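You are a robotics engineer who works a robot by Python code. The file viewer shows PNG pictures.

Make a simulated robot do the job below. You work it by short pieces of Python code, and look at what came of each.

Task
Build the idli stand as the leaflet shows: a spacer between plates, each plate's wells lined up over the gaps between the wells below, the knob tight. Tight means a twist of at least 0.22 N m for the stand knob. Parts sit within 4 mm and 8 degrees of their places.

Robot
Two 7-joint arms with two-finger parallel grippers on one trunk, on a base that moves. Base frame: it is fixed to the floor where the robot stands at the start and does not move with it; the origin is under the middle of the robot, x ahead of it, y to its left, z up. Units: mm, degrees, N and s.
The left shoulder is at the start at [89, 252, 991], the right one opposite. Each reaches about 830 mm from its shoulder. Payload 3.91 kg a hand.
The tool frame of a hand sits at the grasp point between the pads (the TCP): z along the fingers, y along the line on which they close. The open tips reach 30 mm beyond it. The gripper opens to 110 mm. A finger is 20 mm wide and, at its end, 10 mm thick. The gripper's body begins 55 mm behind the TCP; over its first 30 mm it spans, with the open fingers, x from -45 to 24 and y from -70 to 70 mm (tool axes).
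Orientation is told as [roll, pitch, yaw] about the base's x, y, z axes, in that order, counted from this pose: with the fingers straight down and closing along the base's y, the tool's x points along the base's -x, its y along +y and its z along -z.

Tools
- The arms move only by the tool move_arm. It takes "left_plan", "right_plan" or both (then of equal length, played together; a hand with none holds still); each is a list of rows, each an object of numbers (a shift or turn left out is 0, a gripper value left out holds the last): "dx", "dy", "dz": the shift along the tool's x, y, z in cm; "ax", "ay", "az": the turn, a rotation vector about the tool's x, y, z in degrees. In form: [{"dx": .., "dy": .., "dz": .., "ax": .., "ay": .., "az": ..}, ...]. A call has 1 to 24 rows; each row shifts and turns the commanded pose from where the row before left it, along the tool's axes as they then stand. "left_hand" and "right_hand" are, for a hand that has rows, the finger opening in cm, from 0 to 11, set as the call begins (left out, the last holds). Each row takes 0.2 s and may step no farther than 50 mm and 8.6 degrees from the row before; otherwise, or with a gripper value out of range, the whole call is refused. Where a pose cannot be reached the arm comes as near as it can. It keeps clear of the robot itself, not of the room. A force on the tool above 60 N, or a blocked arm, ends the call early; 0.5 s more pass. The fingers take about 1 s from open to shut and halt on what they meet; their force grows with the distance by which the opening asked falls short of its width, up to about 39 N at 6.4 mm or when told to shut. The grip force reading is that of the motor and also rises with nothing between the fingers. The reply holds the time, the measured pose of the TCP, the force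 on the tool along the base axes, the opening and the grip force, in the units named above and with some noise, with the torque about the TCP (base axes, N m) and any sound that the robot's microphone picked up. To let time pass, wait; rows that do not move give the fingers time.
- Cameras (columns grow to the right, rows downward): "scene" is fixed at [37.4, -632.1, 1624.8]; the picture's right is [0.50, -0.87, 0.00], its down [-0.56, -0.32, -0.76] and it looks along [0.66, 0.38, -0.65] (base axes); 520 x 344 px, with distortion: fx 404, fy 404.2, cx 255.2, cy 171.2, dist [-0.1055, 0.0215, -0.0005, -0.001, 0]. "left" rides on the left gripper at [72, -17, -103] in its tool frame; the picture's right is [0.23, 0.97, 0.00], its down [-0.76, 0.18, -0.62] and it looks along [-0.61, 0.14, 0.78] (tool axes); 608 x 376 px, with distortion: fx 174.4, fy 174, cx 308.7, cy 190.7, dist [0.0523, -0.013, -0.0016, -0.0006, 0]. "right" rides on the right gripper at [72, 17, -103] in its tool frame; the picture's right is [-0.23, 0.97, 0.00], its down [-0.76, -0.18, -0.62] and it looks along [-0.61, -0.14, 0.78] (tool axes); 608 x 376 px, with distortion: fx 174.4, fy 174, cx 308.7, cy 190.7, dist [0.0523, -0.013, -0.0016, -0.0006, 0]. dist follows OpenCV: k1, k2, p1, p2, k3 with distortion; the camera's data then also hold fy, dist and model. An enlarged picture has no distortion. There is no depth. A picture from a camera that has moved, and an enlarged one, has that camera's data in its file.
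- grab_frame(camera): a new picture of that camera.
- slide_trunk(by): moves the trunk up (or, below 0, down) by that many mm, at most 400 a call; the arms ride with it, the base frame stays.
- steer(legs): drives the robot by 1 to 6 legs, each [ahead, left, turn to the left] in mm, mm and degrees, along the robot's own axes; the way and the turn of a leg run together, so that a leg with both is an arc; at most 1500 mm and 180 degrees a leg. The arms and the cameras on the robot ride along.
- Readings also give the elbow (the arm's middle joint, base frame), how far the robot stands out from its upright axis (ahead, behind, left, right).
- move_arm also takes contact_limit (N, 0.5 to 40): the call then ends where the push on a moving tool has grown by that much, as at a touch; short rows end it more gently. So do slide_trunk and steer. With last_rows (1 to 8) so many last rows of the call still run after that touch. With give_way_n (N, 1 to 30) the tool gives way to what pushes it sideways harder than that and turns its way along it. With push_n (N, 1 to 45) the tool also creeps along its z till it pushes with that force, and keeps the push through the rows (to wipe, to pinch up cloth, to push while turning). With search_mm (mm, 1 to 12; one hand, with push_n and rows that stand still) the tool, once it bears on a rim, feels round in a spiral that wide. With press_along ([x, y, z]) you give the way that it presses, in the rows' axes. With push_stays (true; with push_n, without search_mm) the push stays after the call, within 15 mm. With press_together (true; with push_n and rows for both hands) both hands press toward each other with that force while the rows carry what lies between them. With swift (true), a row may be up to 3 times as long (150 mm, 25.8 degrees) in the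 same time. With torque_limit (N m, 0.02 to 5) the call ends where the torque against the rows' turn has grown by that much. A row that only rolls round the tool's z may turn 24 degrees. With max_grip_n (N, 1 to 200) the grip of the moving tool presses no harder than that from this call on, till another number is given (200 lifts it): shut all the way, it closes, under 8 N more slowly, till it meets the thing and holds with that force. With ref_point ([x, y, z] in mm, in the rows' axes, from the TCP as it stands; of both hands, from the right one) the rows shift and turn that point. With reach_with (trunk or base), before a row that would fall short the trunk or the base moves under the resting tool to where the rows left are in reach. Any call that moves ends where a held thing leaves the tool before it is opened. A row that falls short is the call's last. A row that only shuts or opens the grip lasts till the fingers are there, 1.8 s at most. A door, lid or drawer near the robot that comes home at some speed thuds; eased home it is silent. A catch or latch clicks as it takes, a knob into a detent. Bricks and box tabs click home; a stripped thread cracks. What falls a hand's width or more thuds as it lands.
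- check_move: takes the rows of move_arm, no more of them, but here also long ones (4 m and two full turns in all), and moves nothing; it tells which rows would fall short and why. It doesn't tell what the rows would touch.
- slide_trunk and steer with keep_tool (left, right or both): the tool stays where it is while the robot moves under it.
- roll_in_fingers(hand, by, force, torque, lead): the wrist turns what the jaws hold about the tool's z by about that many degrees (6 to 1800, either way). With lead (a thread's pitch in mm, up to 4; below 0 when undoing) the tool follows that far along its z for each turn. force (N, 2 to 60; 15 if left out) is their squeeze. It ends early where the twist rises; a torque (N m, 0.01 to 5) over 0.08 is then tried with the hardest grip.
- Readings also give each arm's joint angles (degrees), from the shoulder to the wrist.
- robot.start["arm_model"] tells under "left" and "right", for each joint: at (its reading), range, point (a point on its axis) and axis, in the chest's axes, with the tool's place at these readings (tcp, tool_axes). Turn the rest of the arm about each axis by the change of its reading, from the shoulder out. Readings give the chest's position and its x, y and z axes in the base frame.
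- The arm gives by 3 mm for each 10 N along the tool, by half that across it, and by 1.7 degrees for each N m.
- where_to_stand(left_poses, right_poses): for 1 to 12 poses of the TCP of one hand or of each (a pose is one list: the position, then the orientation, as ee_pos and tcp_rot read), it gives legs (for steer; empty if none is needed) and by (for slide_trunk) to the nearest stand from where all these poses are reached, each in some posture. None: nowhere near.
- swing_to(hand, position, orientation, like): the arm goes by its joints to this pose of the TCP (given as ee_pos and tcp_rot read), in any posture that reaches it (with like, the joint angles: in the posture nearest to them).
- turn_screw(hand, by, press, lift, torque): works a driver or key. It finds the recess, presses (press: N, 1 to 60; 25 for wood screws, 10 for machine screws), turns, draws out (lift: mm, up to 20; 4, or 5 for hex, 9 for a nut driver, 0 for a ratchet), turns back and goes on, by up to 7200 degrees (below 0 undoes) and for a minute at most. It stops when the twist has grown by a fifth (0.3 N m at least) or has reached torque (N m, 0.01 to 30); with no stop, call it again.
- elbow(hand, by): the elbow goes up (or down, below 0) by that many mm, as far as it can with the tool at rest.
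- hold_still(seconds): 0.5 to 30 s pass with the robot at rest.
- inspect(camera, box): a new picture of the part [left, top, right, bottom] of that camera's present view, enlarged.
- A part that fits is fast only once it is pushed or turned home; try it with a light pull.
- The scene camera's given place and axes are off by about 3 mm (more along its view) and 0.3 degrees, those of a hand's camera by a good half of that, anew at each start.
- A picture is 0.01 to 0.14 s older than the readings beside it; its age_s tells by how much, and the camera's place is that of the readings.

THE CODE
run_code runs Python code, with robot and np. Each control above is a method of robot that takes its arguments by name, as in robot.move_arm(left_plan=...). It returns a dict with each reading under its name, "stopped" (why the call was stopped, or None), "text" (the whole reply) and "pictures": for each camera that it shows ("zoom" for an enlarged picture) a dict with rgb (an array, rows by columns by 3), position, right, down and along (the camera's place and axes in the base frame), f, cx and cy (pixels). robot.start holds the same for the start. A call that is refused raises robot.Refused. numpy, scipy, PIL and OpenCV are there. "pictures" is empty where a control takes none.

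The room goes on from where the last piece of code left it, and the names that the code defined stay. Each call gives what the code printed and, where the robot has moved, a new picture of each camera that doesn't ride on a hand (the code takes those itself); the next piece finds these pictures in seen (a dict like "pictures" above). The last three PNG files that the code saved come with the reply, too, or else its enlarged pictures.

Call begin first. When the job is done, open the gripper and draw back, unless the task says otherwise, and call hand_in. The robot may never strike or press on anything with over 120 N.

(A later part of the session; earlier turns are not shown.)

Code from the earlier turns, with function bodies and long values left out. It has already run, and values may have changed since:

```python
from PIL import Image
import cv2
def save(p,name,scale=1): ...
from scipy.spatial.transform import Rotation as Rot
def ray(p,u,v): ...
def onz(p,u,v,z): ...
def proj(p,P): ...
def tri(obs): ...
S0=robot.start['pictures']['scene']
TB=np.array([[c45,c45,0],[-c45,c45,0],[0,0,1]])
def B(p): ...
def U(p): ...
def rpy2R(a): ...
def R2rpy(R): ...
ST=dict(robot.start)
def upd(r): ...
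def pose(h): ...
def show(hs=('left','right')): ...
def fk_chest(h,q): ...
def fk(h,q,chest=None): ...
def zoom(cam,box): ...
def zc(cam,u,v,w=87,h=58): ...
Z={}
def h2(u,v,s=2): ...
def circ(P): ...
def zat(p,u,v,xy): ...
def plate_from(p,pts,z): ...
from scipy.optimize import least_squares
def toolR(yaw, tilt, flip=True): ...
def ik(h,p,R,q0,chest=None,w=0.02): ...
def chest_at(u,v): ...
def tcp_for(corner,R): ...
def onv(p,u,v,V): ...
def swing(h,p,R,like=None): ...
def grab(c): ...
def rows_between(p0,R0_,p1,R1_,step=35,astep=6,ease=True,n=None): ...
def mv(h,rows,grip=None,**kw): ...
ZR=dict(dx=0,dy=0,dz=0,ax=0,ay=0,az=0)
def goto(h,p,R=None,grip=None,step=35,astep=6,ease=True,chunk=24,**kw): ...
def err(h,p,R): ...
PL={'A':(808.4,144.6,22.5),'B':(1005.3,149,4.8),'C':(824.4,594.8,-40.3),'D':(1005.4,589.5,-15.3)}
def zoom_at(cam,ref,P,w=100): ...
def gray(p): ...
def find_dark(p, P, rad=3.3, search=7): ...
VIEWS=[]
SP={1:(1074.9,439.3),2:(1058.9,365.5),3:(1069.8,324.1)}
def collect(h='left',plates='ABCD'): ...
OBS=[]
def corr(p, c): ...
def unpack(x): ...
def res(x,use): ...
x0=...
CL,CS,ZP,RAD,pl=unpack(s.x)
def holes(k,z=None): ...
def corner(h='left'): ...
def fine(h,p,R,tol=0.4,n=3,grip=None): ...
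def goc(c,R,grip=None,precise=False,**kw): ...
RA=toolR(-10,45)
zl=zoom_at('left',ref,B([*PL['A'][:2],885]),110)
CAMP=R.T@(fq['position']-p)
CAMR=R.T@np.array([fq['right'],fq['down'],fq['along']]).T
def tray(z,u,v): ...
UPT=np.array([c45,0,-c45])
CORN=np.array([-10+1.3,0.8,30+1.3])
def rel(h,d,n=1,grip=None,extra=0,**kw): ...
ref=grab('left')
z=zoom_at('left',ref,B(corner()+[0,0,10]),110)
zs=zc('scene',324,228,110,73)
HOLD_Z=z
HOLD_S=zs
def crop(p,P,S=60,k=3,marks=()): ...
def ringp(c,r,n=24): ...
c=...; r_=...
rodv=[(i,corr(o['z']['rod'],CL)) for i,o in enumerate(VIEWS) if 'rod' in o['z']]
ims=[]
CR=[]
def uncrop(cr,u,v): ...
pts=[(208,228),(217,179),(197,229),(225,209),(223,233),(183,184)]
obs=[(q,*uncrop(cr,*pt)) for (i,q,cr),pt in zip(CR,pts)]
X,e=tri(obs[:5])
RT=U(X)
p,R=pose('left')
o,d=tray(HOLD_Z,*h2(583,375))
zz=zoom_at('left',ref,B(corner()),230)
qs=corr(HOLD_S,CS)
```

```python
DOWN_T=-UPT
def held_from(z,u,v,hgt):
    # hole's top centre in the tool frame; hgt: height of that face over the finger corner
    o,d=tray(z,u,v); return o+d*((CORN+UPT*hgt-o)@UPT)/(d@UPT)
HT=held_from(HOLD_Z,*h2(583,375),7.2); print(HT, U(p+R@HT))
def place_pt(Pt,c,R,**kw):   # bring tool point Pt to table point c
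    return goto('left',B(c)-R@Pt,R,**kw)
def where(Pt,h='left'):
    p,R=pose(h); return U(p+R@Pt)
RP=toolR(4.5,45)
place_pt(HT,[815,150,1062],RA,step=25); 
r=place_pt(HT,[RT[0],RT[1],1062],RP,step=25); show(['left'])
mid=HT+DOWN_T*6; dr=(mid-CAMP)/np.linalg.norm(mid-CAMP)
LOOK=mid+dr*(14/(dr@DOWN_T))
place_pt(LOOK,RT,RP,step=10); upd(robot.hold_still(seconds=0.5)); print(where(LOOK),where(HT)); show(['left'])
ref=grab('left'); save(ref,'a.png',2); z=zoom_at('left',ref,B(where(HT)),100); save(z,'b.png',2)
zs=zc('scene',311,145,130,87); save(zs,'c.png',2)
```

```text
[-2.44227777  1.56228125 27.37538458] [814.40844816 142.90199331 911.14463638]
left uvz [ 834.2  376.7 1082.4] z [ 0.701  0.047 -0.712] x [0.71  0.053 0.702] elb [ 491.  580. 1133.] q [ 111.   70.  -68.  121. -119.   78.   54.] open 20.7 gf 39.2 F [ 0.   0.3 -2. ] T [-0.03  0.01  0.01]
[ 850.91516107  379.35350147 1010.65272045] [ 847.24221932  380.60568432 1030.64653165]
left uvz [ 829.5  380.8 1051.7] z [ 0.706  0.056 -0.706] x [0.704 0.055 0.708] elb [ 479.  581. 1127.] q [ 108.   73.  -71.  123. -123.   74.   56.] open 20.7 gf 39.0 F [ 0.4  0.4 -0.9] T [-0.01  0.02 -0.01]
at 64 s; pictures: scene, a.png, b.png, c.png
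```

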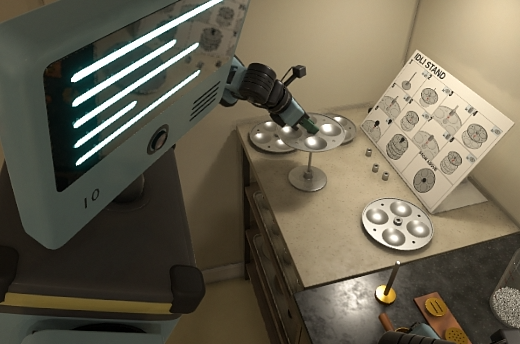

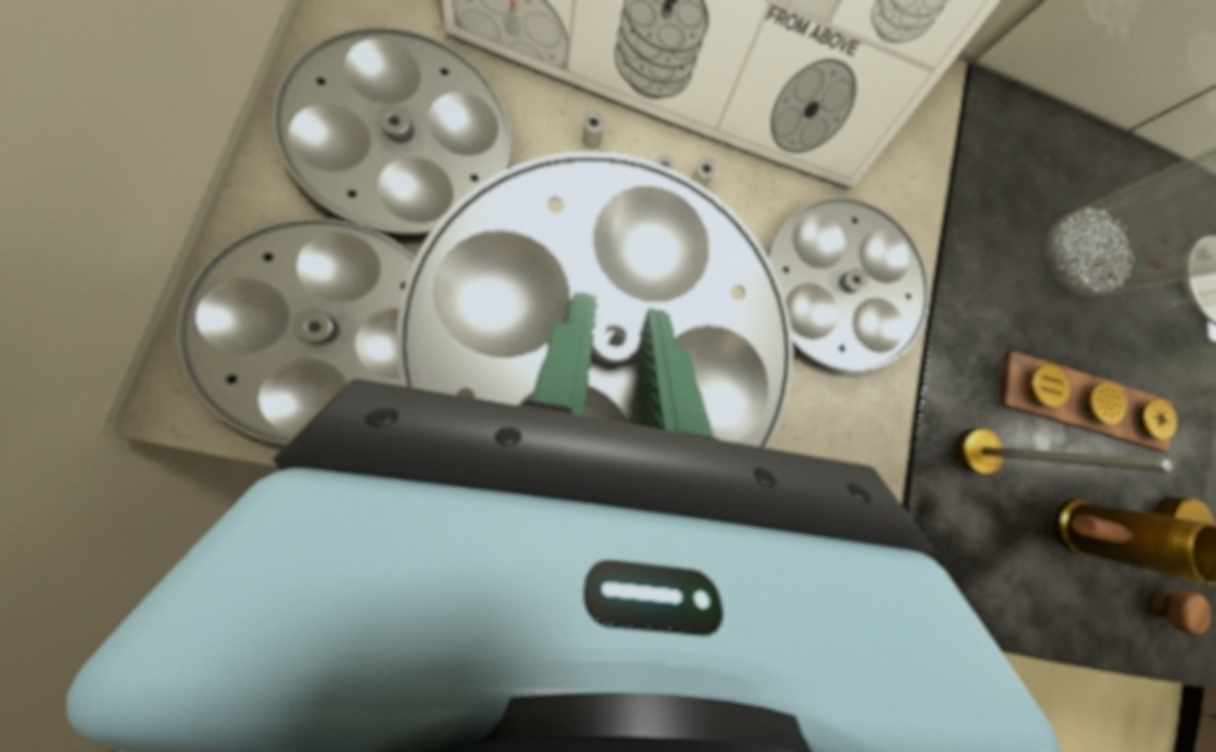

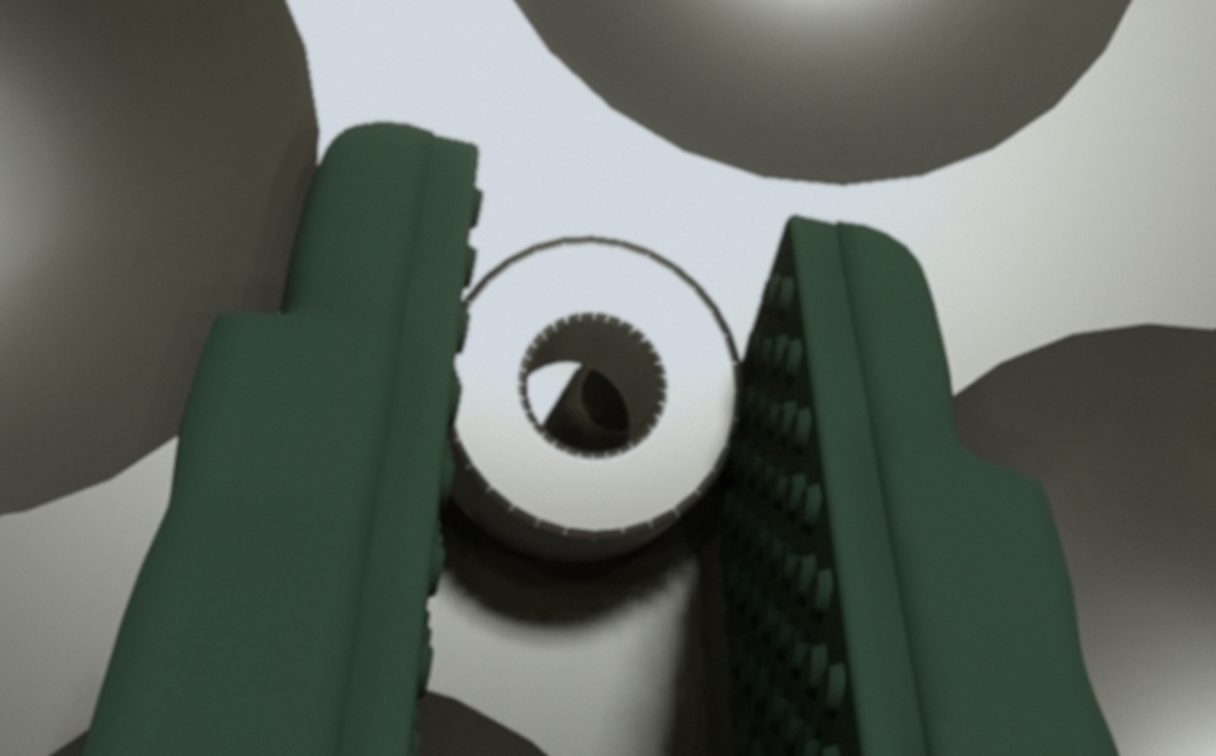

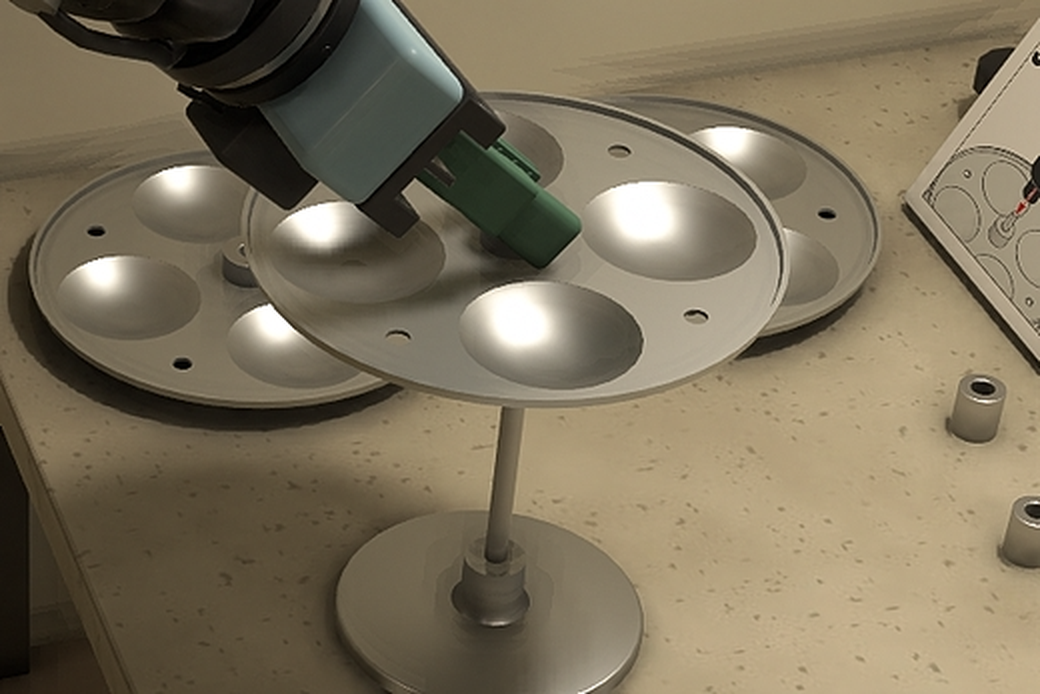

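```python
q=corr(z,CL)
T1=U(onz(q,*h2(617,394),RT[2])); print(T1, RT)
def enh(p,g=0.5):
    q=dict(p); q['rgb']=(255*(p['rgb']/255.)**g).astype(np.uint8); return q
HTw=where(HT)
im,cr=crop(enh(q),B(HTw),S=50,k=8,marks=[ringp(T1,2.9,16),ringp(HTw,5,16),ringp(HTw-[0,0,13],4.6,16)]); Image.fromarray(im).save('a.png')
```

```text
[ 850.66612421  377.11576992 1011.12266732] [ 850.89772246  377.40373746 1011.12266732]
at 64 s; pictures: a.png
```

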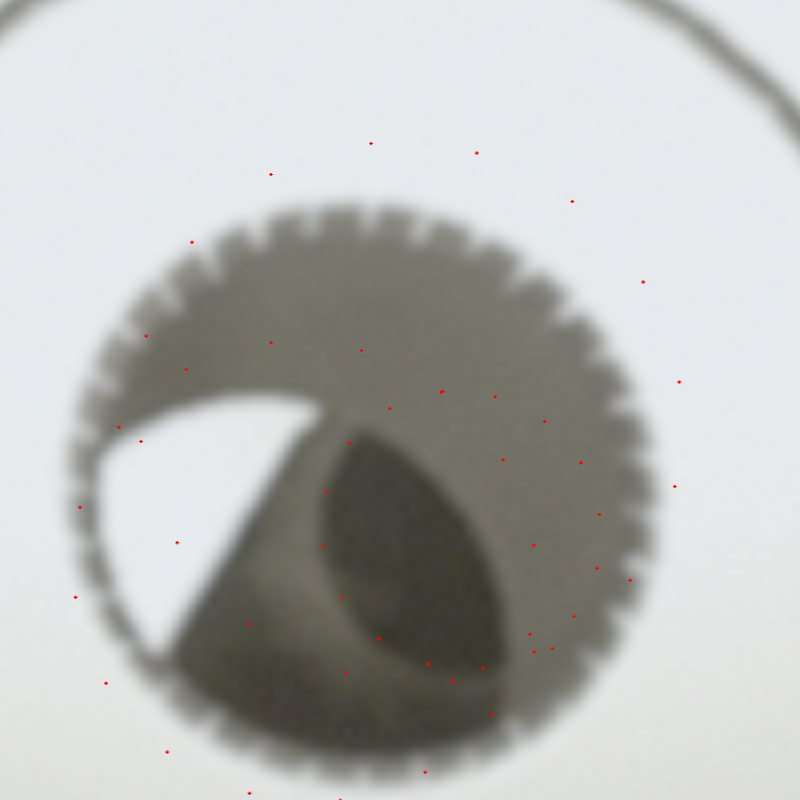

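```python
r=robot.grab_frame(camera='left'); print(r.keys()); f=r['pictures']['left']
upd(robot.hold_still(seconds=0.5)); f=grab('left'); p,R=pose('left')
print(R.T@(f['position']-p), (R.T@np.array([f['right'],f['down'],f['along']]).T).round(4))
for o in VIEWS: print((o['R'].T@(o['ref']['position']-o['p'])).round(2))
print(CAMP,CAMR.round(4))
```

```text
dict_keys(['stopped', 'text', 'taken', 'pictures'])
[  73.53832011  -16.9700926  -104.14058494] [[ 2.287e-01 -7.617e-01 -6.062e-01]
 [ 9.735e-01  1.788e-01  1.427e-01]
 [-3.000e-04 -6.228e-01  7.823e-01]]
[  72.18  -16.82 -103.35]
[  73.48  -15.33 -102.4 ]
[  72.84  -16.35 -103.07]
[  72.27  -18.63 -102.14]
[  73.8  -14.4 -103.2]
[  72.34  -15.55 -102.67]
[  73.09  -18.7  -103.16]
[  74.3771422   -15.25883271 -104.07318142] [[ 0.2258 -0.7639 -0.6046]
 [ 0.9742  0.1777  0.1393]
 [ 0.001  -0.6205  0.7842]]
at 64 s; pictures: scene
```

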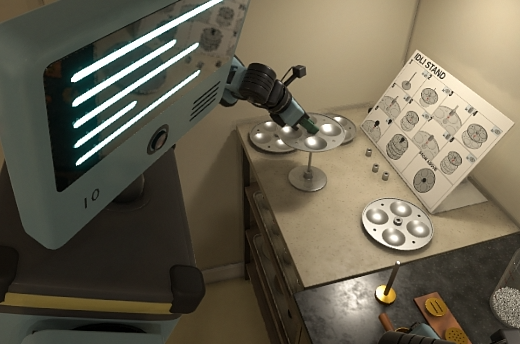

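```python
OBS0=list(OBS)
nomP=np.array([72.7,-16.7,-103.])
def alt(o,p):
    q=dict(p); q['position']=o['p']+o['R']@nomP; return q
for name in ('picture','tcp'):
    OBS=[(c,vi,(alt(VIEWS[vi],p) if (name=='tcp' and vi>=0) else p),k,i,uv) for c,vi,p,k,i,uv in OBS0]
    use=np.ones(len(OBS),bool); s2=least_squares(res,x0,args=(use,),loss='soft_l1')
    E=res(s2.x,use)[:-12].reshape(-1,3)*0.4; print(name,[np.round(a,2).tolist() for a in unpack(s2.x)])
    for vi in range(-1,len(VIEWS)):
        m=np.array([o[1]==vi for o in OBS])&use; print(vi,m.sum(),U(E[m].mean(0)).round(2),np.sqrt((E[m]**2).sum(1).mean()).round(2))
OBS=OBS0
pf,Rf,_=fk('left',ST['left_joint angles']); print(U(pf),U(pose('left')[0]), U(f['position']-R@nomP))
```

```text
picture [[0.87, 1.46, -2.83, 0.1, -0.12, 0.04], [-1.61, 1.09, 7.74, 0.15, 0.34, -0.14], 869.44, 68.39, [[811.09, 144.18, 22.49], [1006.74, 148.81, 4.77], [828.55, 590.0, -40.33], [1008.37, 585.96, -15.2]]]
-1 16 [ 0.  0. -0.] 0.14
0 8 [0.21 0.05 0.15] 0.39
1 8 [-0.61  0.78 -0.5 ] 1.16
2 10 [ 0.16 -0.2   0.11] 0.36
3 14 [ 0.05 -0.13  0.17] 0.37
4 9 [-0.39  0.18 -0.23] 0.62
5 8 [ 0.15  0.25 -0.17] 0.56
6 6 [ 0.25 -0.5   0.13] 0.66
tcp [[2.67, 1.99, 0.1, -0.11, -0.41, -0.21], [-0.87, 3.15, 10.43, 0.13, 0.21, -0.22], 867.31, 68.14, [[809.52, 144.07, 22.55], [1004.59, 149.24, 5.0], [825.52, 588.94, -40.17], [1005.16, 585.13, -15.08]]]
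-1 16 [-0.  0. -0.] 0.14
0 8 [-0.45  0.29 -0.27] 0.73
1 8 [-0.3  -1.08  0.06] 1.17
2 10 [0.35 0.2  0.11] 0.55
3 14 [-0.32  0.83 -0.06] 1.08
4 9 [ 0.28 -0.61  0.22] 0.97
5 8 [-0.47 -0.52 -0.32] 0.93
6 6 [0.43 0.24 0.29] 0.66
[ 830.142458    381.99345524 1051.21789604] [ 829.57767569  380.70629099 1051.8       ] [ 829.34097544  380.95859005 1053.19892202]
at 64 s; pictures: none, as the robot has not moved
```

```python
Mn=Rot.from_matrix([o['R'].T@np.array([o['ref']['right'],o['ref']['down'],o['ref']['along']]).T for o in VIEWS]).mean().as_matrix(); print(Mn.round(4))
nomP=np.array([72,-17,-103.])
CAMP=nomP+Mn@CL[:3]; CAMR=Mn@Rot.from_rotvec(np.radians(CL[3:])).as_matrix()
def tool_of(f):
    Rc=Rot.from_matrix(np.array([f['right'],f['down'],f['along']]).T).as_matrix(); R=Rc@Mn.T
    return np.array(f['position'])-R@nomP,R
def cpose(): return tool_of(grab('left'))
def where(Pt):
    p,R=cpose(); return U(p+R@Pt)
for (u,v),nom in (((912,372),[-10,21.2,30]),((987,157),[10,21.2,30]),((447,38),[10,-21.2,30])):
    o,d=tray(zl,*h2(u,v)); X=o+d*((np.array(nom)-o)@UPT)/(d@UPT); print(X.round(2),(X-nom).round(2))
p,R=tool_of(HOLD_Z); print('corner z at hold',U(p+R@np.array([-10,0,30])))
CORN=np.array([-9,0,31.])
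HT=held_from(HOLD_Z,*h2(583,375),7.2); HT2=held_from(z,*h2(591,385),7.2); print(HT,HT2,U(p+R@HT))
HTw=where(HT); print(HTw)
im,cr=crop(enh(q),B(HTw),S=90,k=5,marks=[ringp(T1,2.9,16),ringp(HTw,5,16),ringp(HTw,10.7,32),ringp(HTw-[0,0,13],4.6,16)]); Image.fromarray(im).save('a.png')
```

```text
[[ 2.270e-01 -7.613e-01 -6.074e-01]
 [ 9.739e-01  1.773e-01  1.418e-01]
 [-3.000e-04 -6.237e-01  7.816e-01]]
[-10.58  21.64  29.42] [-0.58  0.44 -0.58]
[ 9.63 21.52 29.63] [-0.37  0.32 -0.37]
[  9.8  -20.59  29.8 ] [-0.2   0.61 -0.2 ]
corner z at hold [812.13184646 145.70966851 904.64049437]
[-4.47167579  0.57727149 25.34598656] [-4.37741523  0.39703815 25.44024712] [812.63108584 145.04108801 911.84182843]
[ 844.85215358  381.1898733  1032.6982547 ]
at 64 s; pictures: a.png
```

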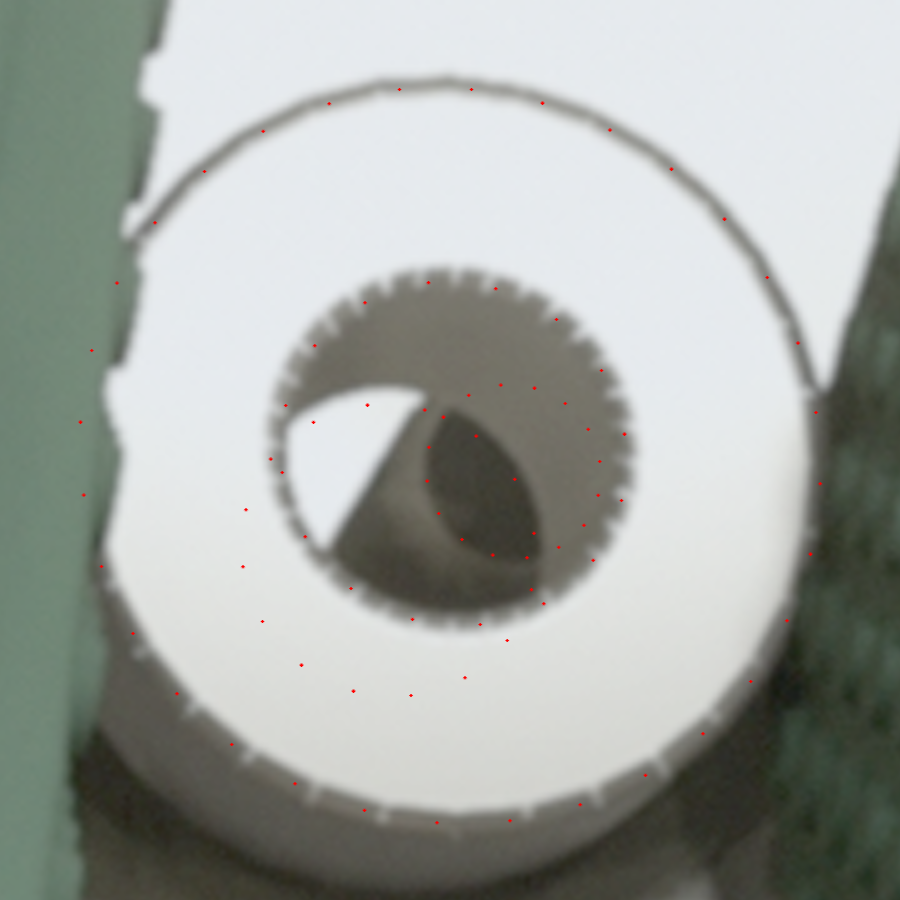

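```python
CORN=np.array([-10.3,0.4,29.7]); HT=(HT+HT2)/2
def servo(Pt,c,R=None,tol=0.6,n=5,verbose=False,grip=None,**kw):
    for i in range(n):
        p0,R0_=cpose(); R1=R0_ if R is None else R
        e=np.array(c)-U(p0+R0_@Pt)
        if verbose: print(' e',e.round(2))
        if np.linalg.norm(e[:2])<tol and abs(e[2])<1.5: break
        r=mv('left',rows_between(p0,R0_,B(c)-R1@Pt,R1,step=8,astep=3,ease=False)+[ZR],grip,**kw)
        if r['stopped']: print('STOP',r['stopped']); break
    return where(Pt)
def lower(Pt,c,R=None,lim=3,st=2.5):
    p0,R0_=cpose(); R1=R0_ if R is None else R; t=B(c)-R1@Pt
    n=int(min(24,max(2,np.ceil(np.linalg.norm(t-p0)/st))))
    r=mv('left',rows_between(p0,R0_,t,R1,n=n,ease=False),contact_limit=lim)
    w=where(Pt); print('at',w.round(1),'F',U(ST['left_ft_force']).round(1),'T',U(ST['left_wrist_torque']).round(2),'STOP' if r['stopped'] else '')
    return r
RT=np.array([850.7,377.2,1011.1])
print(servo(HT,[RT[0],RT[1],1028],RP,verbose=True))
r=lower(HT,[RT[0],RT[1],1008],RP,st=1.5)
ref=grab('left'); z=zoom_at('left',ref,B(where(HT)),100); save(z,'b.png',2)
zs=zc('scene',311,150,130,87); save(zs,'c.png',2)
```

```text
e [ 5.79 -4.09 -4.7 ]
 e [-0.18  0.33  2.24]
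 e [-1.82 -0.28  0.06]
 e [ 0.89  0.89 -1.78]
 e [ 0.23  0.52 -0.83]
[ 850.47359119  376.68285249 1028.82928716]
at [ 851.4  376.3 1008.4] F [-0.5 -0.9  0.4] T [-0.01 -0.01  0.01]
at 70 s; pictures: scene, b.png, c.png
```

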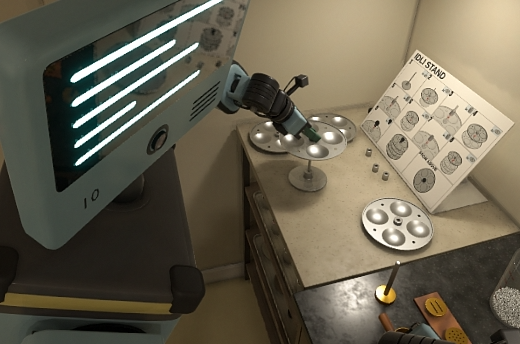

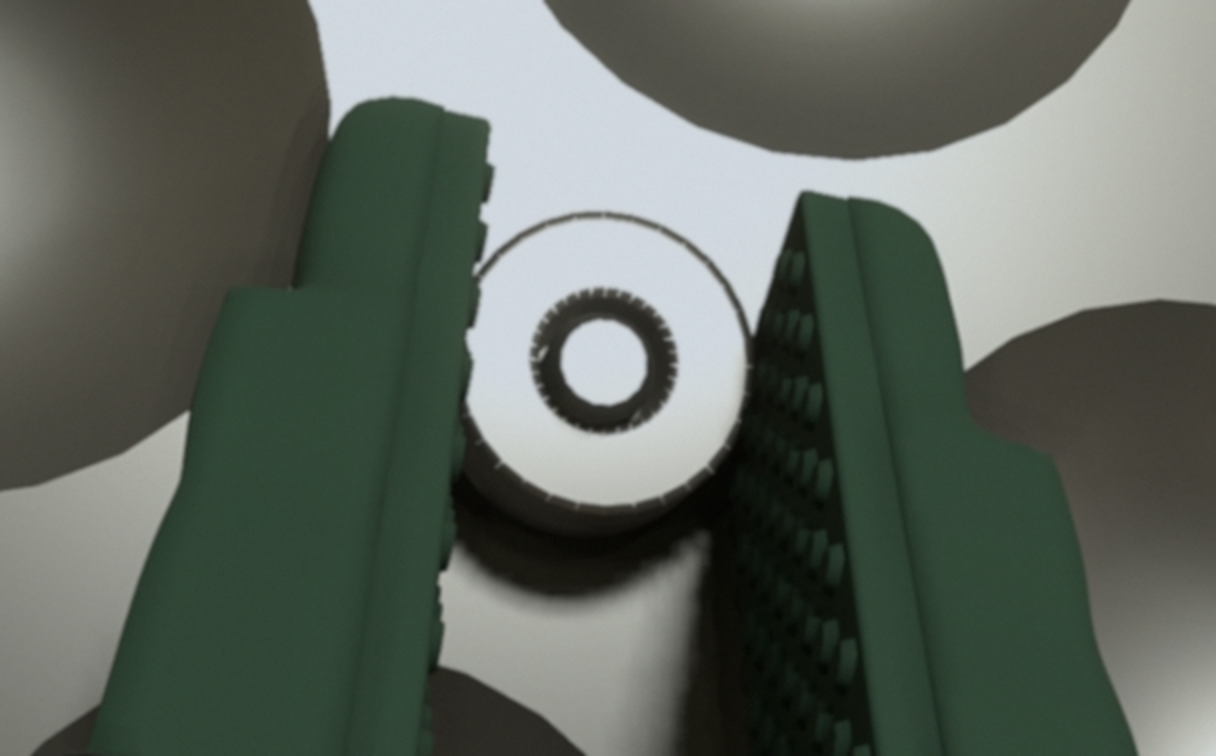

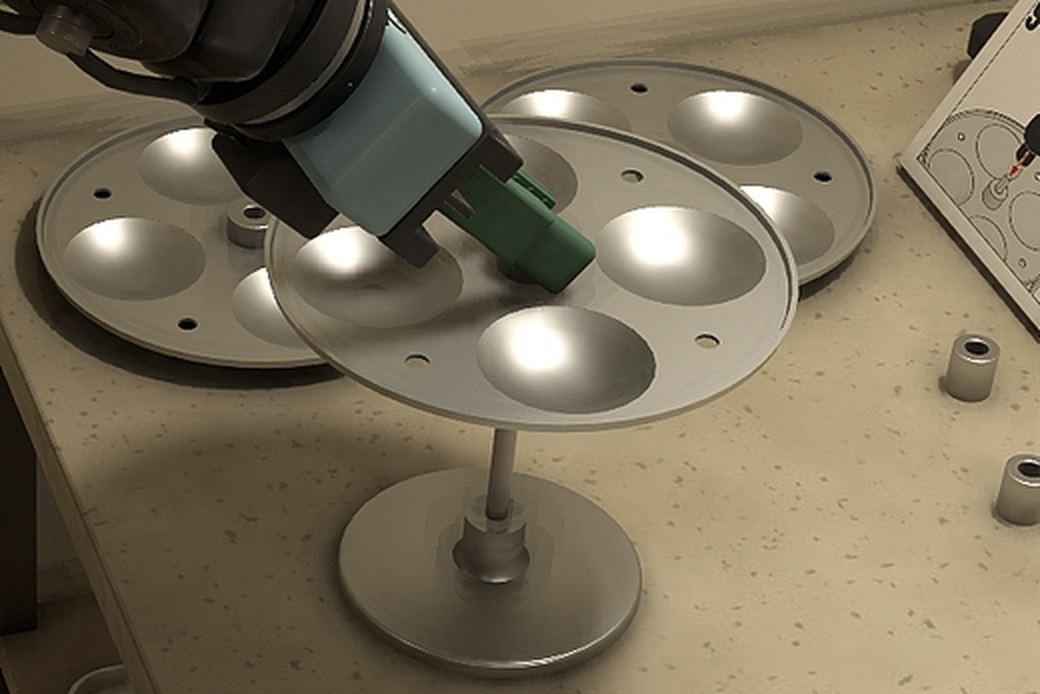

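```python
for zt in (985,960,935,912,890):
    r=lower(HT,[RT[0],RT[1],zt],RP,lim=4,st=2.5 if zt>900 else 1.2)
    if r['stopped']: break
show(['left'])
ref=grab('left'); save(ref,'a.png',2)
zs=zc('scene',305,160,130,87); save(zs,'c.png',2)
```

```text
at [ 851.3  377.5 1006.9] F [-0.9  0.4 -1. ] T [0.03 0.03 0.  ] STOP
left uvz [ 836.7  377.7 1028.8] z [ 0.704  0.055 -0.708] x [0.706 0.056 0.706] elb [ 482.  580. 1120.] q [ 104.   72.  -71.  122. -127.   72.   58.] open 20.6 gf 39.1 F [-0.9  0.4 -1. ] T [0.03 0.03 0.  ]
STOPPED stopped in row 3 (left hand): the force on the tool changed by as much as was asked; the commanded pose now lies on the row's line, as far along as the tool got
at 71 s; pictures: scene, a.png, c.png
```

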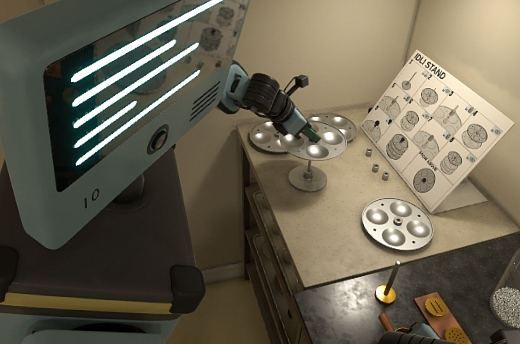

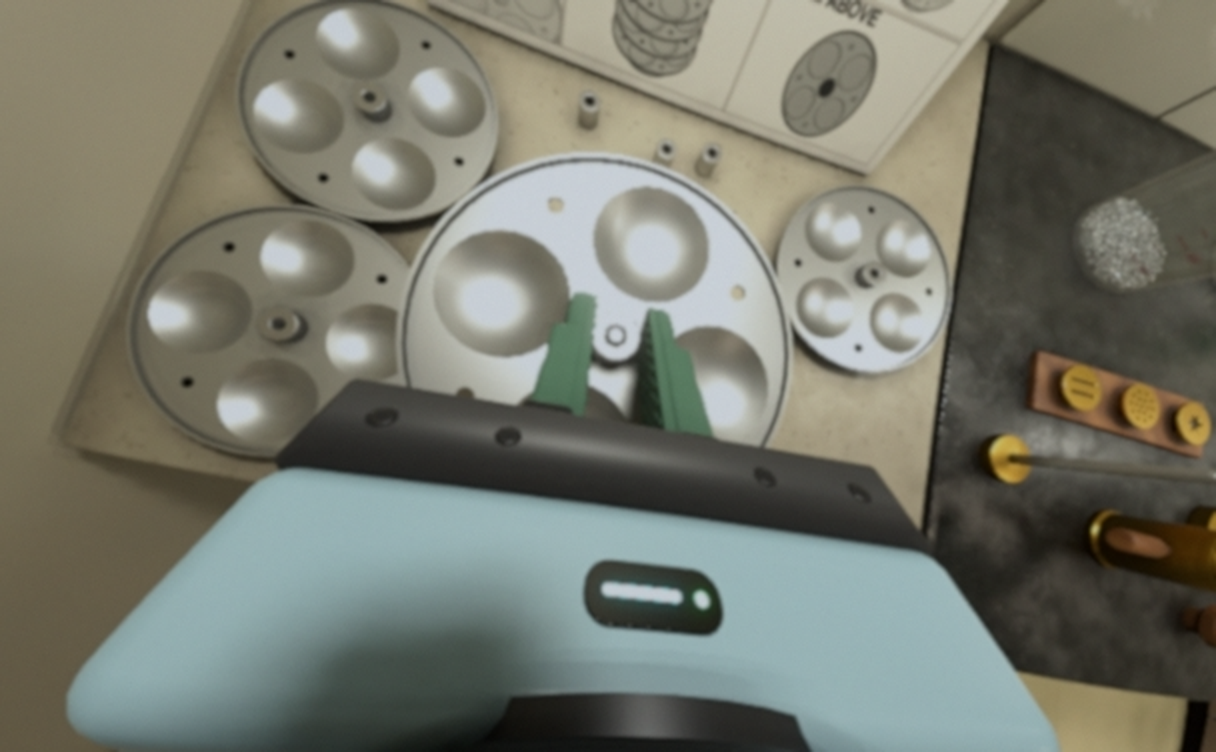

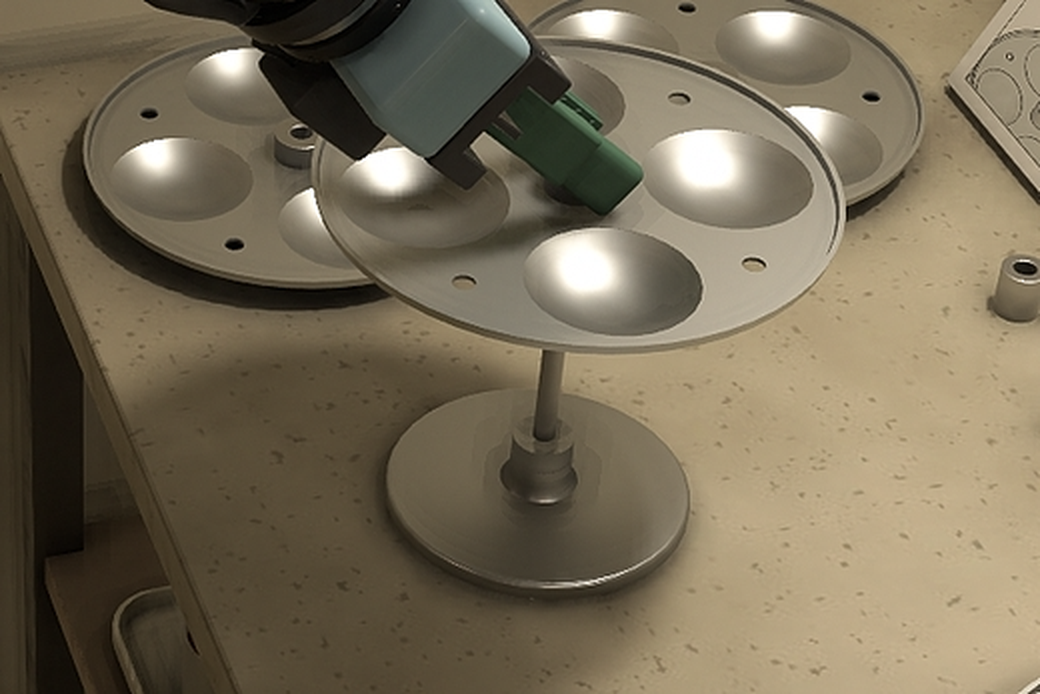

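```python
def slide(Pt,xy,R,zs_,zfinal,lim=4,maxstop=3):
    ns=0
    for zt in zs_:
        while True:
            r=lower(Pt,[xy[0],xy[1],zt],R,lim=lim,st=2.5 if zt>zfinal else 1.2)
            if not r['stopped']: break
            ns+=1
            if ns>=maxstop or where(Pt)[2]<zfinal+4: return r
    return r
r=slide(HT,RT,RP,(985,960,935,912,890),900)
show(['left'])
ref=grab('left'); save(ref,'a.png',2)
zs=zc('scene',305,160,130,87); save(zs,'c.png',2)
```

```text
at [850.6 378.  984.4] F [ 2.3  0.  -0.9] T [-0.04 -0.08 -0.02] 
at [851.1 376.2 960.3] F [1.1 2.9 0.6] T [ 0.08 -0.04  0.04] 
at [850.9 376.9 933.8] F [ 0.7  0.3 -1.7] T [0.02 0.02 0.01] 
at [849.6 376.9 913.5] F [ 1.   1.8 -0.8] T [0.05 0.01 0.06] 
at [850.9 377.1 899.3] F [-0.2  0.5  0.4] T [-0.   -0.01  0.02] STOP
left uvz [836.2 376.6 919.7] z [ 0.705  0.057 -0.707] x [0.705 0.057 0.707] elb [ 479.  579. 1084.] q [  91.   71.  -76.  120. -143.   62.   66.] open 20.6 gf 39.1 F [-0.2  0.5  0.4] T [-0.   -0.01  0.02]
STOPPED stopped in row 15 (left hand): the force on the tool changed by as much as was asked; the commanded pose now lies on the row's line, as far along as the tool got
at 84 s; pictures: scene, a.png, c.png
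```

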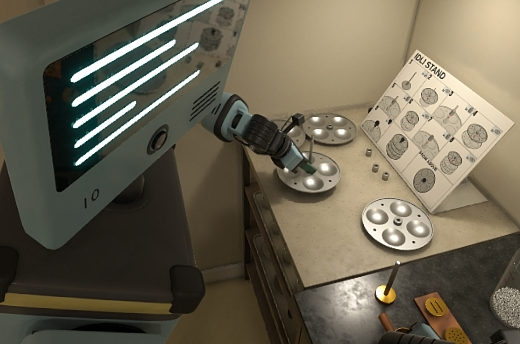

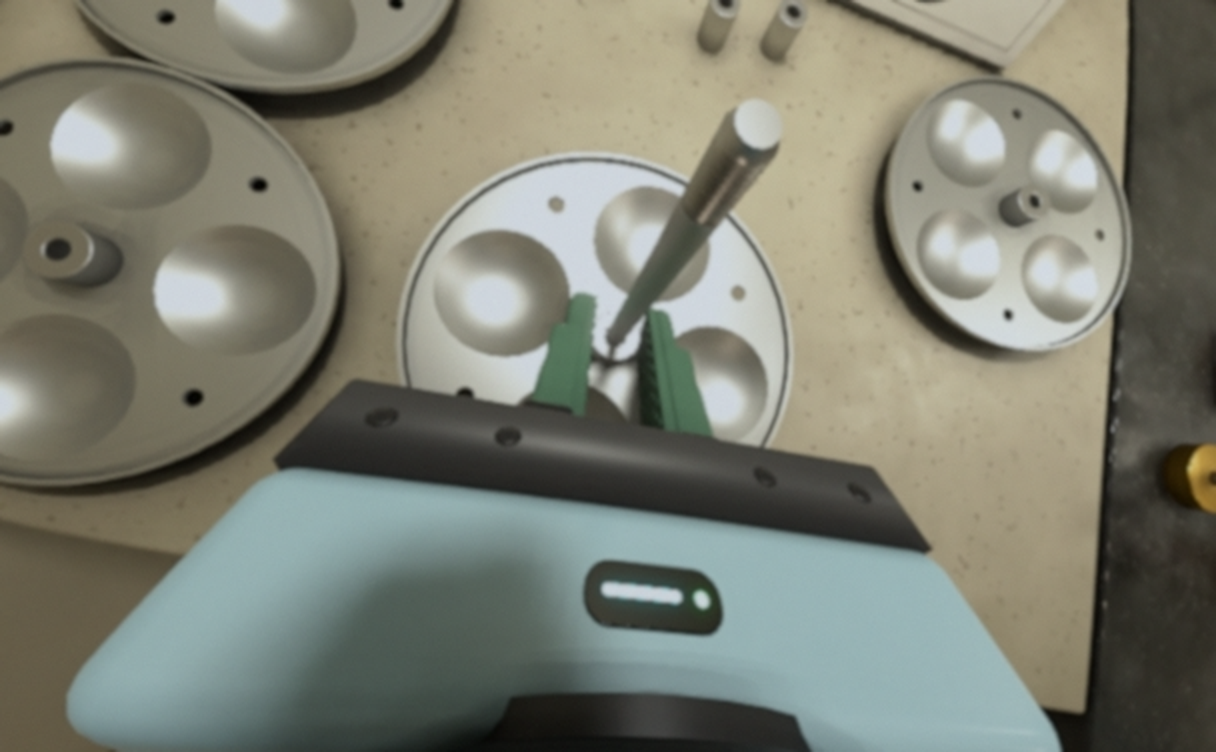

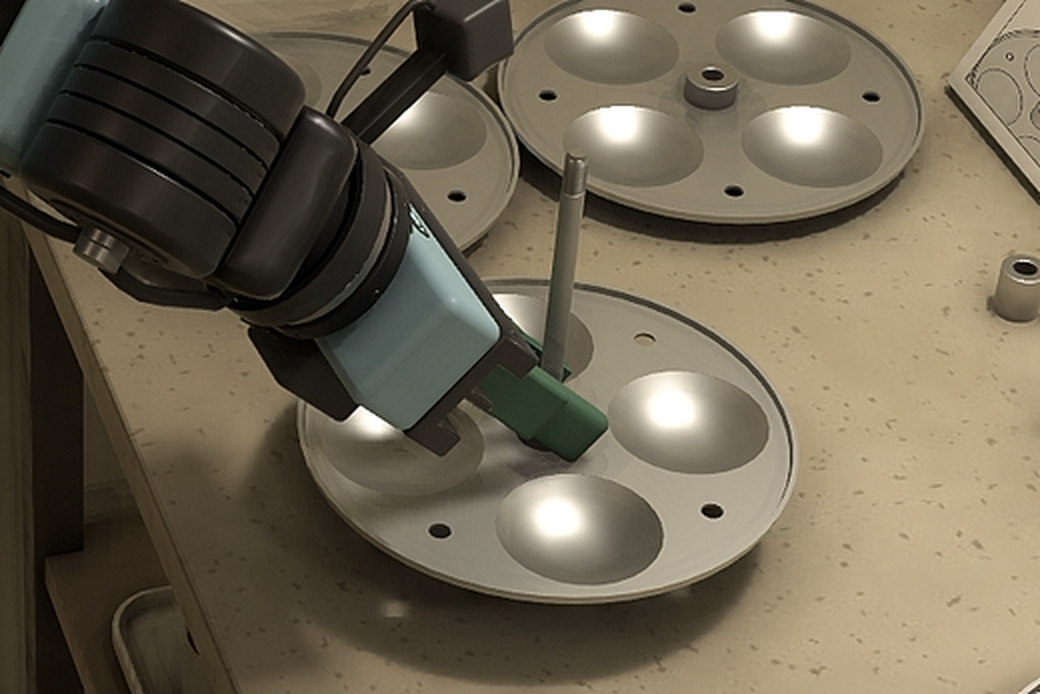

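```python
r=lower(HT,[RT[0],RT[1],894],RP,lim=4,st=0.7)
def release(g=36,back=(-35,0,55)):
    mv('left',[ZR]*3,grip=g); 
    p,R=pose('left'); hd=U(R[:,2]); hd[2]=0; hd/=np.linalg.norm(hd)
    rel('left',[0,0,12],n=2)
    p,R=pose('left'); goto('left',p+B(hd*back[0]+[0,0,back[2]]),R,step=20)
release(); show(['left'])
goc([830,377,1040],RP); show(['left'])
ref=grab('left'); z1=zoom_at('left',ref,B([RT[0],RT[1],890]),200); save(z1,'a.png',2)
zs=zc('scene',308,165,110,73); save(zs,'c.png',2)
```

```text
at [850.7 377.1 899.3] F [0.6 0.  0.3] T [ 0.04 -0.05 -0.01] STOP
left uvz [799.6 373.8 986.5] z [ 0.706  0.056 -0.706] x [0.703 0.058 0.708] elb [ 454.  592. 1111.] q [  95.   76.  -70.  130. -134.   70.   64.] open 35.6 gf 0.0 F [-1.2  0.2  0.7] T [-0.02 -0.01  0.02]
left uvz [ 817.8  374.6 1067.9] z [ 0.705  0.057 -0.707] x [0.705 0.057 0.707] elb [ 481.  583. 1127.] q [ 106.   73.  -66.  125. -122.   78.   57.] open 35.6 gf 0.1 F [ 0.4 -0.   0.6] T [-0.01  0.01  0.03]
at 90 s; pictures: scene, a.png, c.png
```

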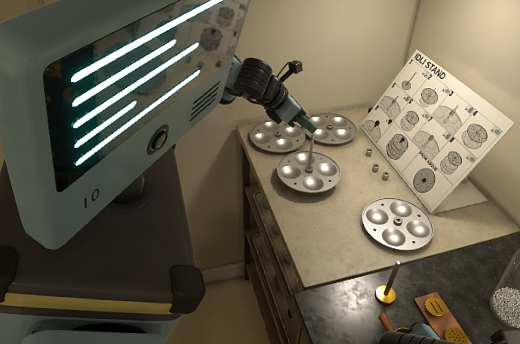

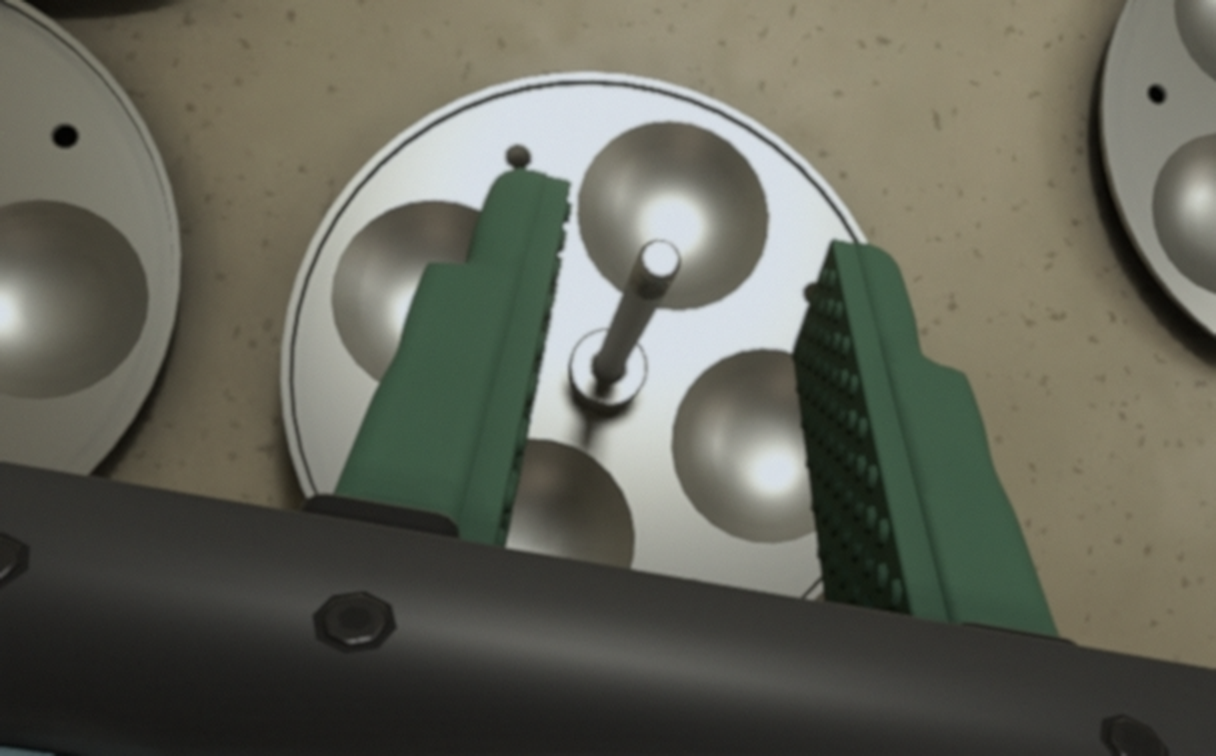

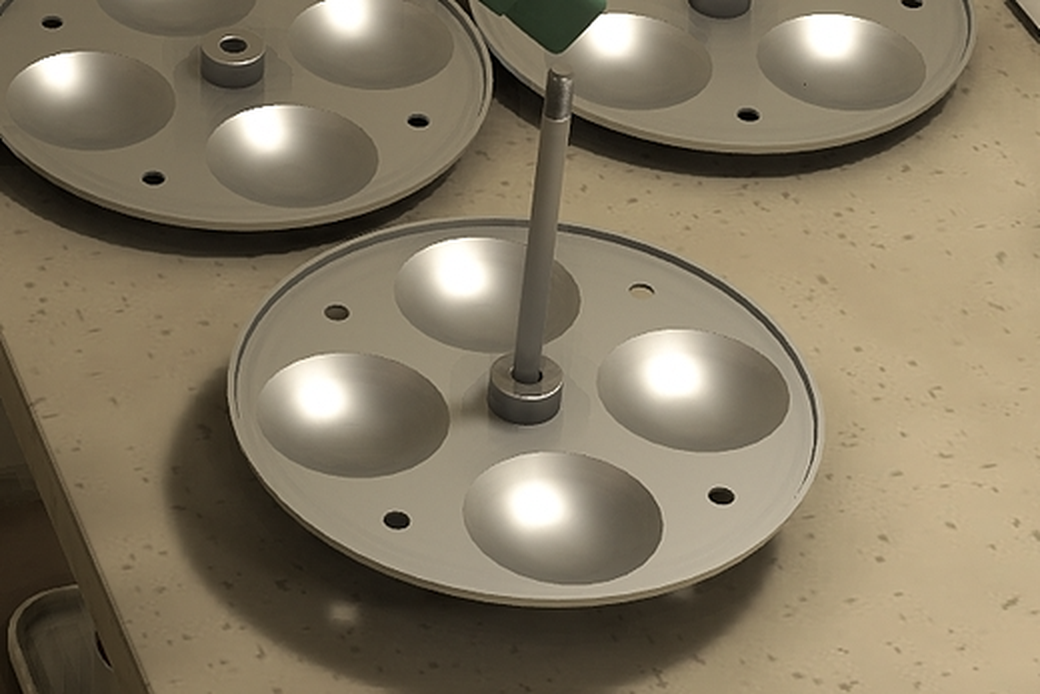

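```python
qs=corr(zs,CS); print(plate_from(qs,[h2(*x) for x in [(337,312),(642,290),(721,495),(397,520)]],888))
print(tri([(corr(z1,CL),*h2(659,258)),(qs,*h2(560,72))])[0]@TB, U(onz(corr(z1,CL),*h2(659,258),1011.1)))
q0=corr(Z['sp'],CS)
for k,(u,v) in zip((1,2,3),[(434,174),(514,352),(635,444)]):
    obs=[(q0,*h2(u,v))]; P0=onz(q0,*h2(u,v),874)
    for o in VIEWS:
        if 'sp' in o['z']:
            q=corr(o['z']['sp'],CL); c=find_dark(q,P0,rad=4.5,search=7)
            if c is not None: obs.append((q,*c))
    X,e=tri(obs); print(k,U(X).round(1),np.round(e,1)); SP[k]=U(X)
# leaflet edges
print('leaflet',U(onz(corr(S0,CS),361,128,853)),U(onz(corr(S0,CS),432,213,853)))
def segd(a,b,c,d):
    t=np.linspace(0,1,25)[:,None]; P=a+(b-a)*t; Q=c+(d-c)*t
    return np.min(np.linalg.norm(P[:,None]-Q[None],axis=2))
def clear(q,h='left'):
    p,R,pts=fk(h,q); el,wr=U(pts[3]),U(pts[5]); a=np.array([RT[0],RT[1],880]); b=np.array([RT[0],RT[1],1011])
    return dict(fore=round(segd(el,wr,a,b)),hand=round(segd(wr,U(p-R[:,2]*70),a,b)),elb=el.round().tolist(),wr=wr.round().tolist())
qn=ST['left_joint angles']
for k,yaw,tilt in [(1,-20,40),(1,-35,40),(2,-45,38),(3,-55,35),(3,-60,38),(2,-60,38)]:
    R=toolR(yaw,tilt); q,e=ik('left',B([SP[k][0],SP[k][1],858])-R@CORN,R,qn); print(k,yaw,tilt,q.round(),round(e,1),clear(q))
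for k,yaw in (('B',-10),('B',5),('C',25),('C',35),('D',15),('D',0)):
    R=toolR(yaw,45); q,e=ik('left',B([PL[k][0],PL[k][1],873])-R@CORN,R,qn); print(k,yaw,q.round(),round(e,1),clear(q))
```

```text
(array([852.22166851, 378.49493952, 888.        ]), np.float64(36.367113260621), array([68.44431898, 68.7626857 , 68.3711646 , 68.64396536]))
[ 850.91619599  377.88376379 1009.71937427] [ 850.44029195  377.9743594  1011.1       ]
1 [1073.9  433.9  877.7] [0.3 0.4 1.  0.3 0.6 0.2 0.9]
2 [1057.8  361.1  877.7] [0.2 0.4 1.  0.4 0.5 0.4 1. ]
3 [1069.2  321.1  877.6] [0.3 0.3 1.1 0.5 0.5 0.4 1.1]
leaflet [1125.10024356  580.90734871  853.        ] [1128.61094791  165.77233759  853.        ]
1 -20 40 [  99.   28.  -52.   24. -100.   53.  -37.] 0.1 {'fore': 85, 'hand': 144, 'elb': [650.0, 410.0, 1064.0], 'wr': [949.0, 480.0, 1033.0]}
1 -35 40 [103.  25. -47.  11. -94.  60. -62.] 18.6 {'fore': 93, 'hand': 158, 'elb': [661.0, 392.0, 1084.0], 'wr': [946.0, 501.0, 1034.0]}
2 -45 38 [103.  20. -46.  11. -96.  65. -66.] 4.2 {'fore': 61, 'hand': 137, 'elb': [670.0, 366.0, 1085.0], 'wr': [964.0, 450.0, 1038.0]}
3 -55 35 [105.  16. -50.  11. -95.  68. -70.] 24.2 {'fore': 53, 'hand': 133, 'elb': [677.0, 345.0, 1090.0], 'wr': [975.0, 410.0, 1046.0]}
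3 -60 38 [104.  17. -49.  11. -92.  70. -76.] 30.7 {'fore': 51, 'hand': 132, 'elb': [675.0, 351.0, 1087.0], 'wr': [972.0, 421.0, 1040.0]}
2 -60 38 [104.  21. -49.  11. -91.  72. -79.] 30.3 {'fore': 68, 'hand': 138, 'elb': [669.0, 370.0, 1087.0], 'wr': [961.0, 459.0, 1041.0]}
B -10 [  98.   27.  -78.   81. -141.   58.   52.] 0.0 {'fore': 135, 'hand': 204, 'elb': [649.0, 399.0, 1044.0], 'wr': [861.0, 175.0, 1036.0]}
B 5 [  99.   22.  -80.   78. -148.   69.   68.] 0.0 {'fore': 153, 'hand': 241, 'elb': [659.0, 371.0, 1045.0], 'wr': [859.0, 136.0, 1036.0]}
C 25 [  89.   85.  -79.  105. -139.   49.   66.] 0.0 {'fore': 218, 'hand': 203, 'elb': [406.0, 603.0, 1117.0], 'wr': [694.0, 528.0, 1036.0]}
C 35 [  89.   82.  -77.  106. -143.   59.   77.] 0.0 {'fore': 194, 'hand': 187, 'elb': [423.0, 599.0, 1109.0], 'wr': [707.0, 505.0, 1036.0]}
D 15 [  95.   54.  -70.   58. -119.   43.   25.] 0.0 {'fore': 172, 'hand': 173, 'elb': [559.0, 528.0, 1067.0], 'wr': [865.0, 548.0, 1036.0]}
D 0 [  91.   53.  -59.   51. -102.   43.   -9.] 0.0 {'fore': 205, 'hand': 210, 'elb': [559.0, 524.0, 1056.0], 'wr': [860.0, 586.0, 1036.0]}
at 90 s; pictures: none, as the robot has not moved
```

```python
RT=np.array([850.6,377.9,1011.0]); ANG1=36.4
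r=upd(robot.slide_trunk(by=80)); show()
r=upd(robot.steer(legs=[[100,0,0]])); show(); print(ST['stands out'],U(ST['chest position']),ST['chest axes'],ST['trunk travel left (down, up)'])
qn=ST['left_joint angles']
for k,yaw,tilt in [(1,-20,35),(1,-35,35),(2,-35,35),(2,-50,35),(3,-55,35),(3,30,35),(3,45,35)]:
    R=toolR(yaw,tilt); q,e=ik('left',B([SP[k][0],SP[k][1],861])-R@CORN,R,qn); print(k,yaw,tilt,q.round(),round(e,1),clear(q))
for zc_ in (1025,905):
  for yaw in (-10,10):
    R=toolR(yaw,35); q,e=ik('left',B([RT[0],RT[1],zc_])-R@CORN,R,qn); print(zc_,yaw,q.round(),round(e,1),clear(q))
```

```text
left uvz [ 818.1  376.  1147. ] z [ 0.7    0.05  -0.712] x [0.71  0.055 0.702] elb [ 477.  558. 1158.] q [  74.   63.  -42.  118. -127.   85.   48.] open 35.6 gf 0.2 F [-0.4  0.5  0.3] T [-0.02 -0.02 -0.02]
right uvz [ 789.8 -281.6 1168.3] z [ 0.632  0.116 -0.766] x [0.755 0.128 0.643] elb [ 502. -500. 1151.] q [  74.   57.  -35.  121. -117.   92.   38.] open 110.3 gf 0.1 F [0.7 0.  0.9] T [ 0.    0.   -0.04]
left uvz [ 915.3  376.5 1150.1] z [ 0.701  0.054 -0.711] x [0.709 0.055 0.703] elb [ 577.  559. 1160.] q [  74.   63.  -42.  118. -127.   85.   48.] open 35.6 gf 0.0 F [0.2 0.5 0. ] T [ 0.01 -0.01  0.03]
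right uvz [ 888.  -280.  1170.4] z [ 0.637  0.114 -0.763] x [0.752 0.126 0.647] elb [ 599. -504. 1150.] q [  74.   57.  -34.  121. -117.   92.   38.] open 110.3 gf 0.1 F [ 0.3  1.4 -1.4] T [ 0.01 -0.01 -0.01]
[557.0, 280.0, 618.0, 603.0] [ 398.31324984   20.15254326 1231.6       ] [[0.6838, -0.682, -0.2593], [0.7062, 0.708, 0.0], [0.1836, -0.1831, 0.9658]] [-481.0, 34.0]
1 -20 35 [  69.   36.  -42.   48. -113.   55.  -24.] 0.0 {'fore': 101, 'hand': 153, 'elb': [658.0, 452.0, 1080.0], 'wr': [964.0, 474.0, 1047.0]}
1 -35 35 [  74.   31.  -35.   32. -107.   62.  -53.] 0.1 {'fore': 107, 'hand': 181, 'elb': [682.0, 428.0, 1094.0], 'wr': [978.0, 502.0, 1047.0]}
2 -35 35 [  67.   35.  -43.   56. -109.   59.  -32.] 0.0 {'fore': 72, 'hand': 127, 'elb': [654.0, 447.0, 1068.0], 'wr': [962.0, 429.0, 1047.0]}
2 -50 35 [  71.   30.  -37.   42. -105.   67.  -58.] 0.0 {'fore': 79, 'hand': 155, 'elb': [677.0, 422.0, 1079.0], 'wr': [982.0, 451.0, 1047.0]}
3 -55 35 [  74.   24.  -37.   35. -106.   68.  -63.] 0.1 {'fore': 62, 'hand': 161, 'elb': [697.0, 391.0, 1088.0], 'wr': [1002.0, 418.0, 1047.0]}
3 30 35 [  72.   25.  -59.   62. -154.   72.   65.] 0.0 {'fore': 73, 'hand': 168, 'elb': [687.0, 391.0, 1069.0], 'wr': [967.0, 263.0, 1047.0]}
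3 45 35 [  75.   19.  -60.   54. -158.   78.   77.] 0.0 {'fore': 92, 'hand': 195, 'elb': [703.0, 359.0, 1077.0], 'wr': [986.0, 238.0, 1047.0]}
1025 -10 [  62.   78.  -46.  127. -116.   68.   38.] 0.0 {'fore': 232, 'hand': 113, 'elb': [497.0, 593.0, 1181.0], 'wr': [735.0, 399.0, 1211.0]}
1025 10 [  63.   71.  -46.  129. -128.   84.   61.] 0.0 {'fore': 232, 'hand': 113, 'elb': [527.0, 580.0, 1156.0], 'wr': [735.0, 358.0, 1211.0]}
905 -10 [  51.   75.  -55.  121. -133.   54.   43.] 0.0 {'fore': 142, 'hand': 49, 'elb': [496.0, 587.0, 1146.0], 'wr': [735.0, 399.0, 1091.0]}
905 10 [  50.   68.  -52.  124. -145.   71.   66.] 0.0 {'fore': 142, 'hand': 49, 'elb': [515.0, 573.0, 1117.0], 'wr': [735.0, 358.0, 1091.0]}
at 93 s; pictures: scene
```

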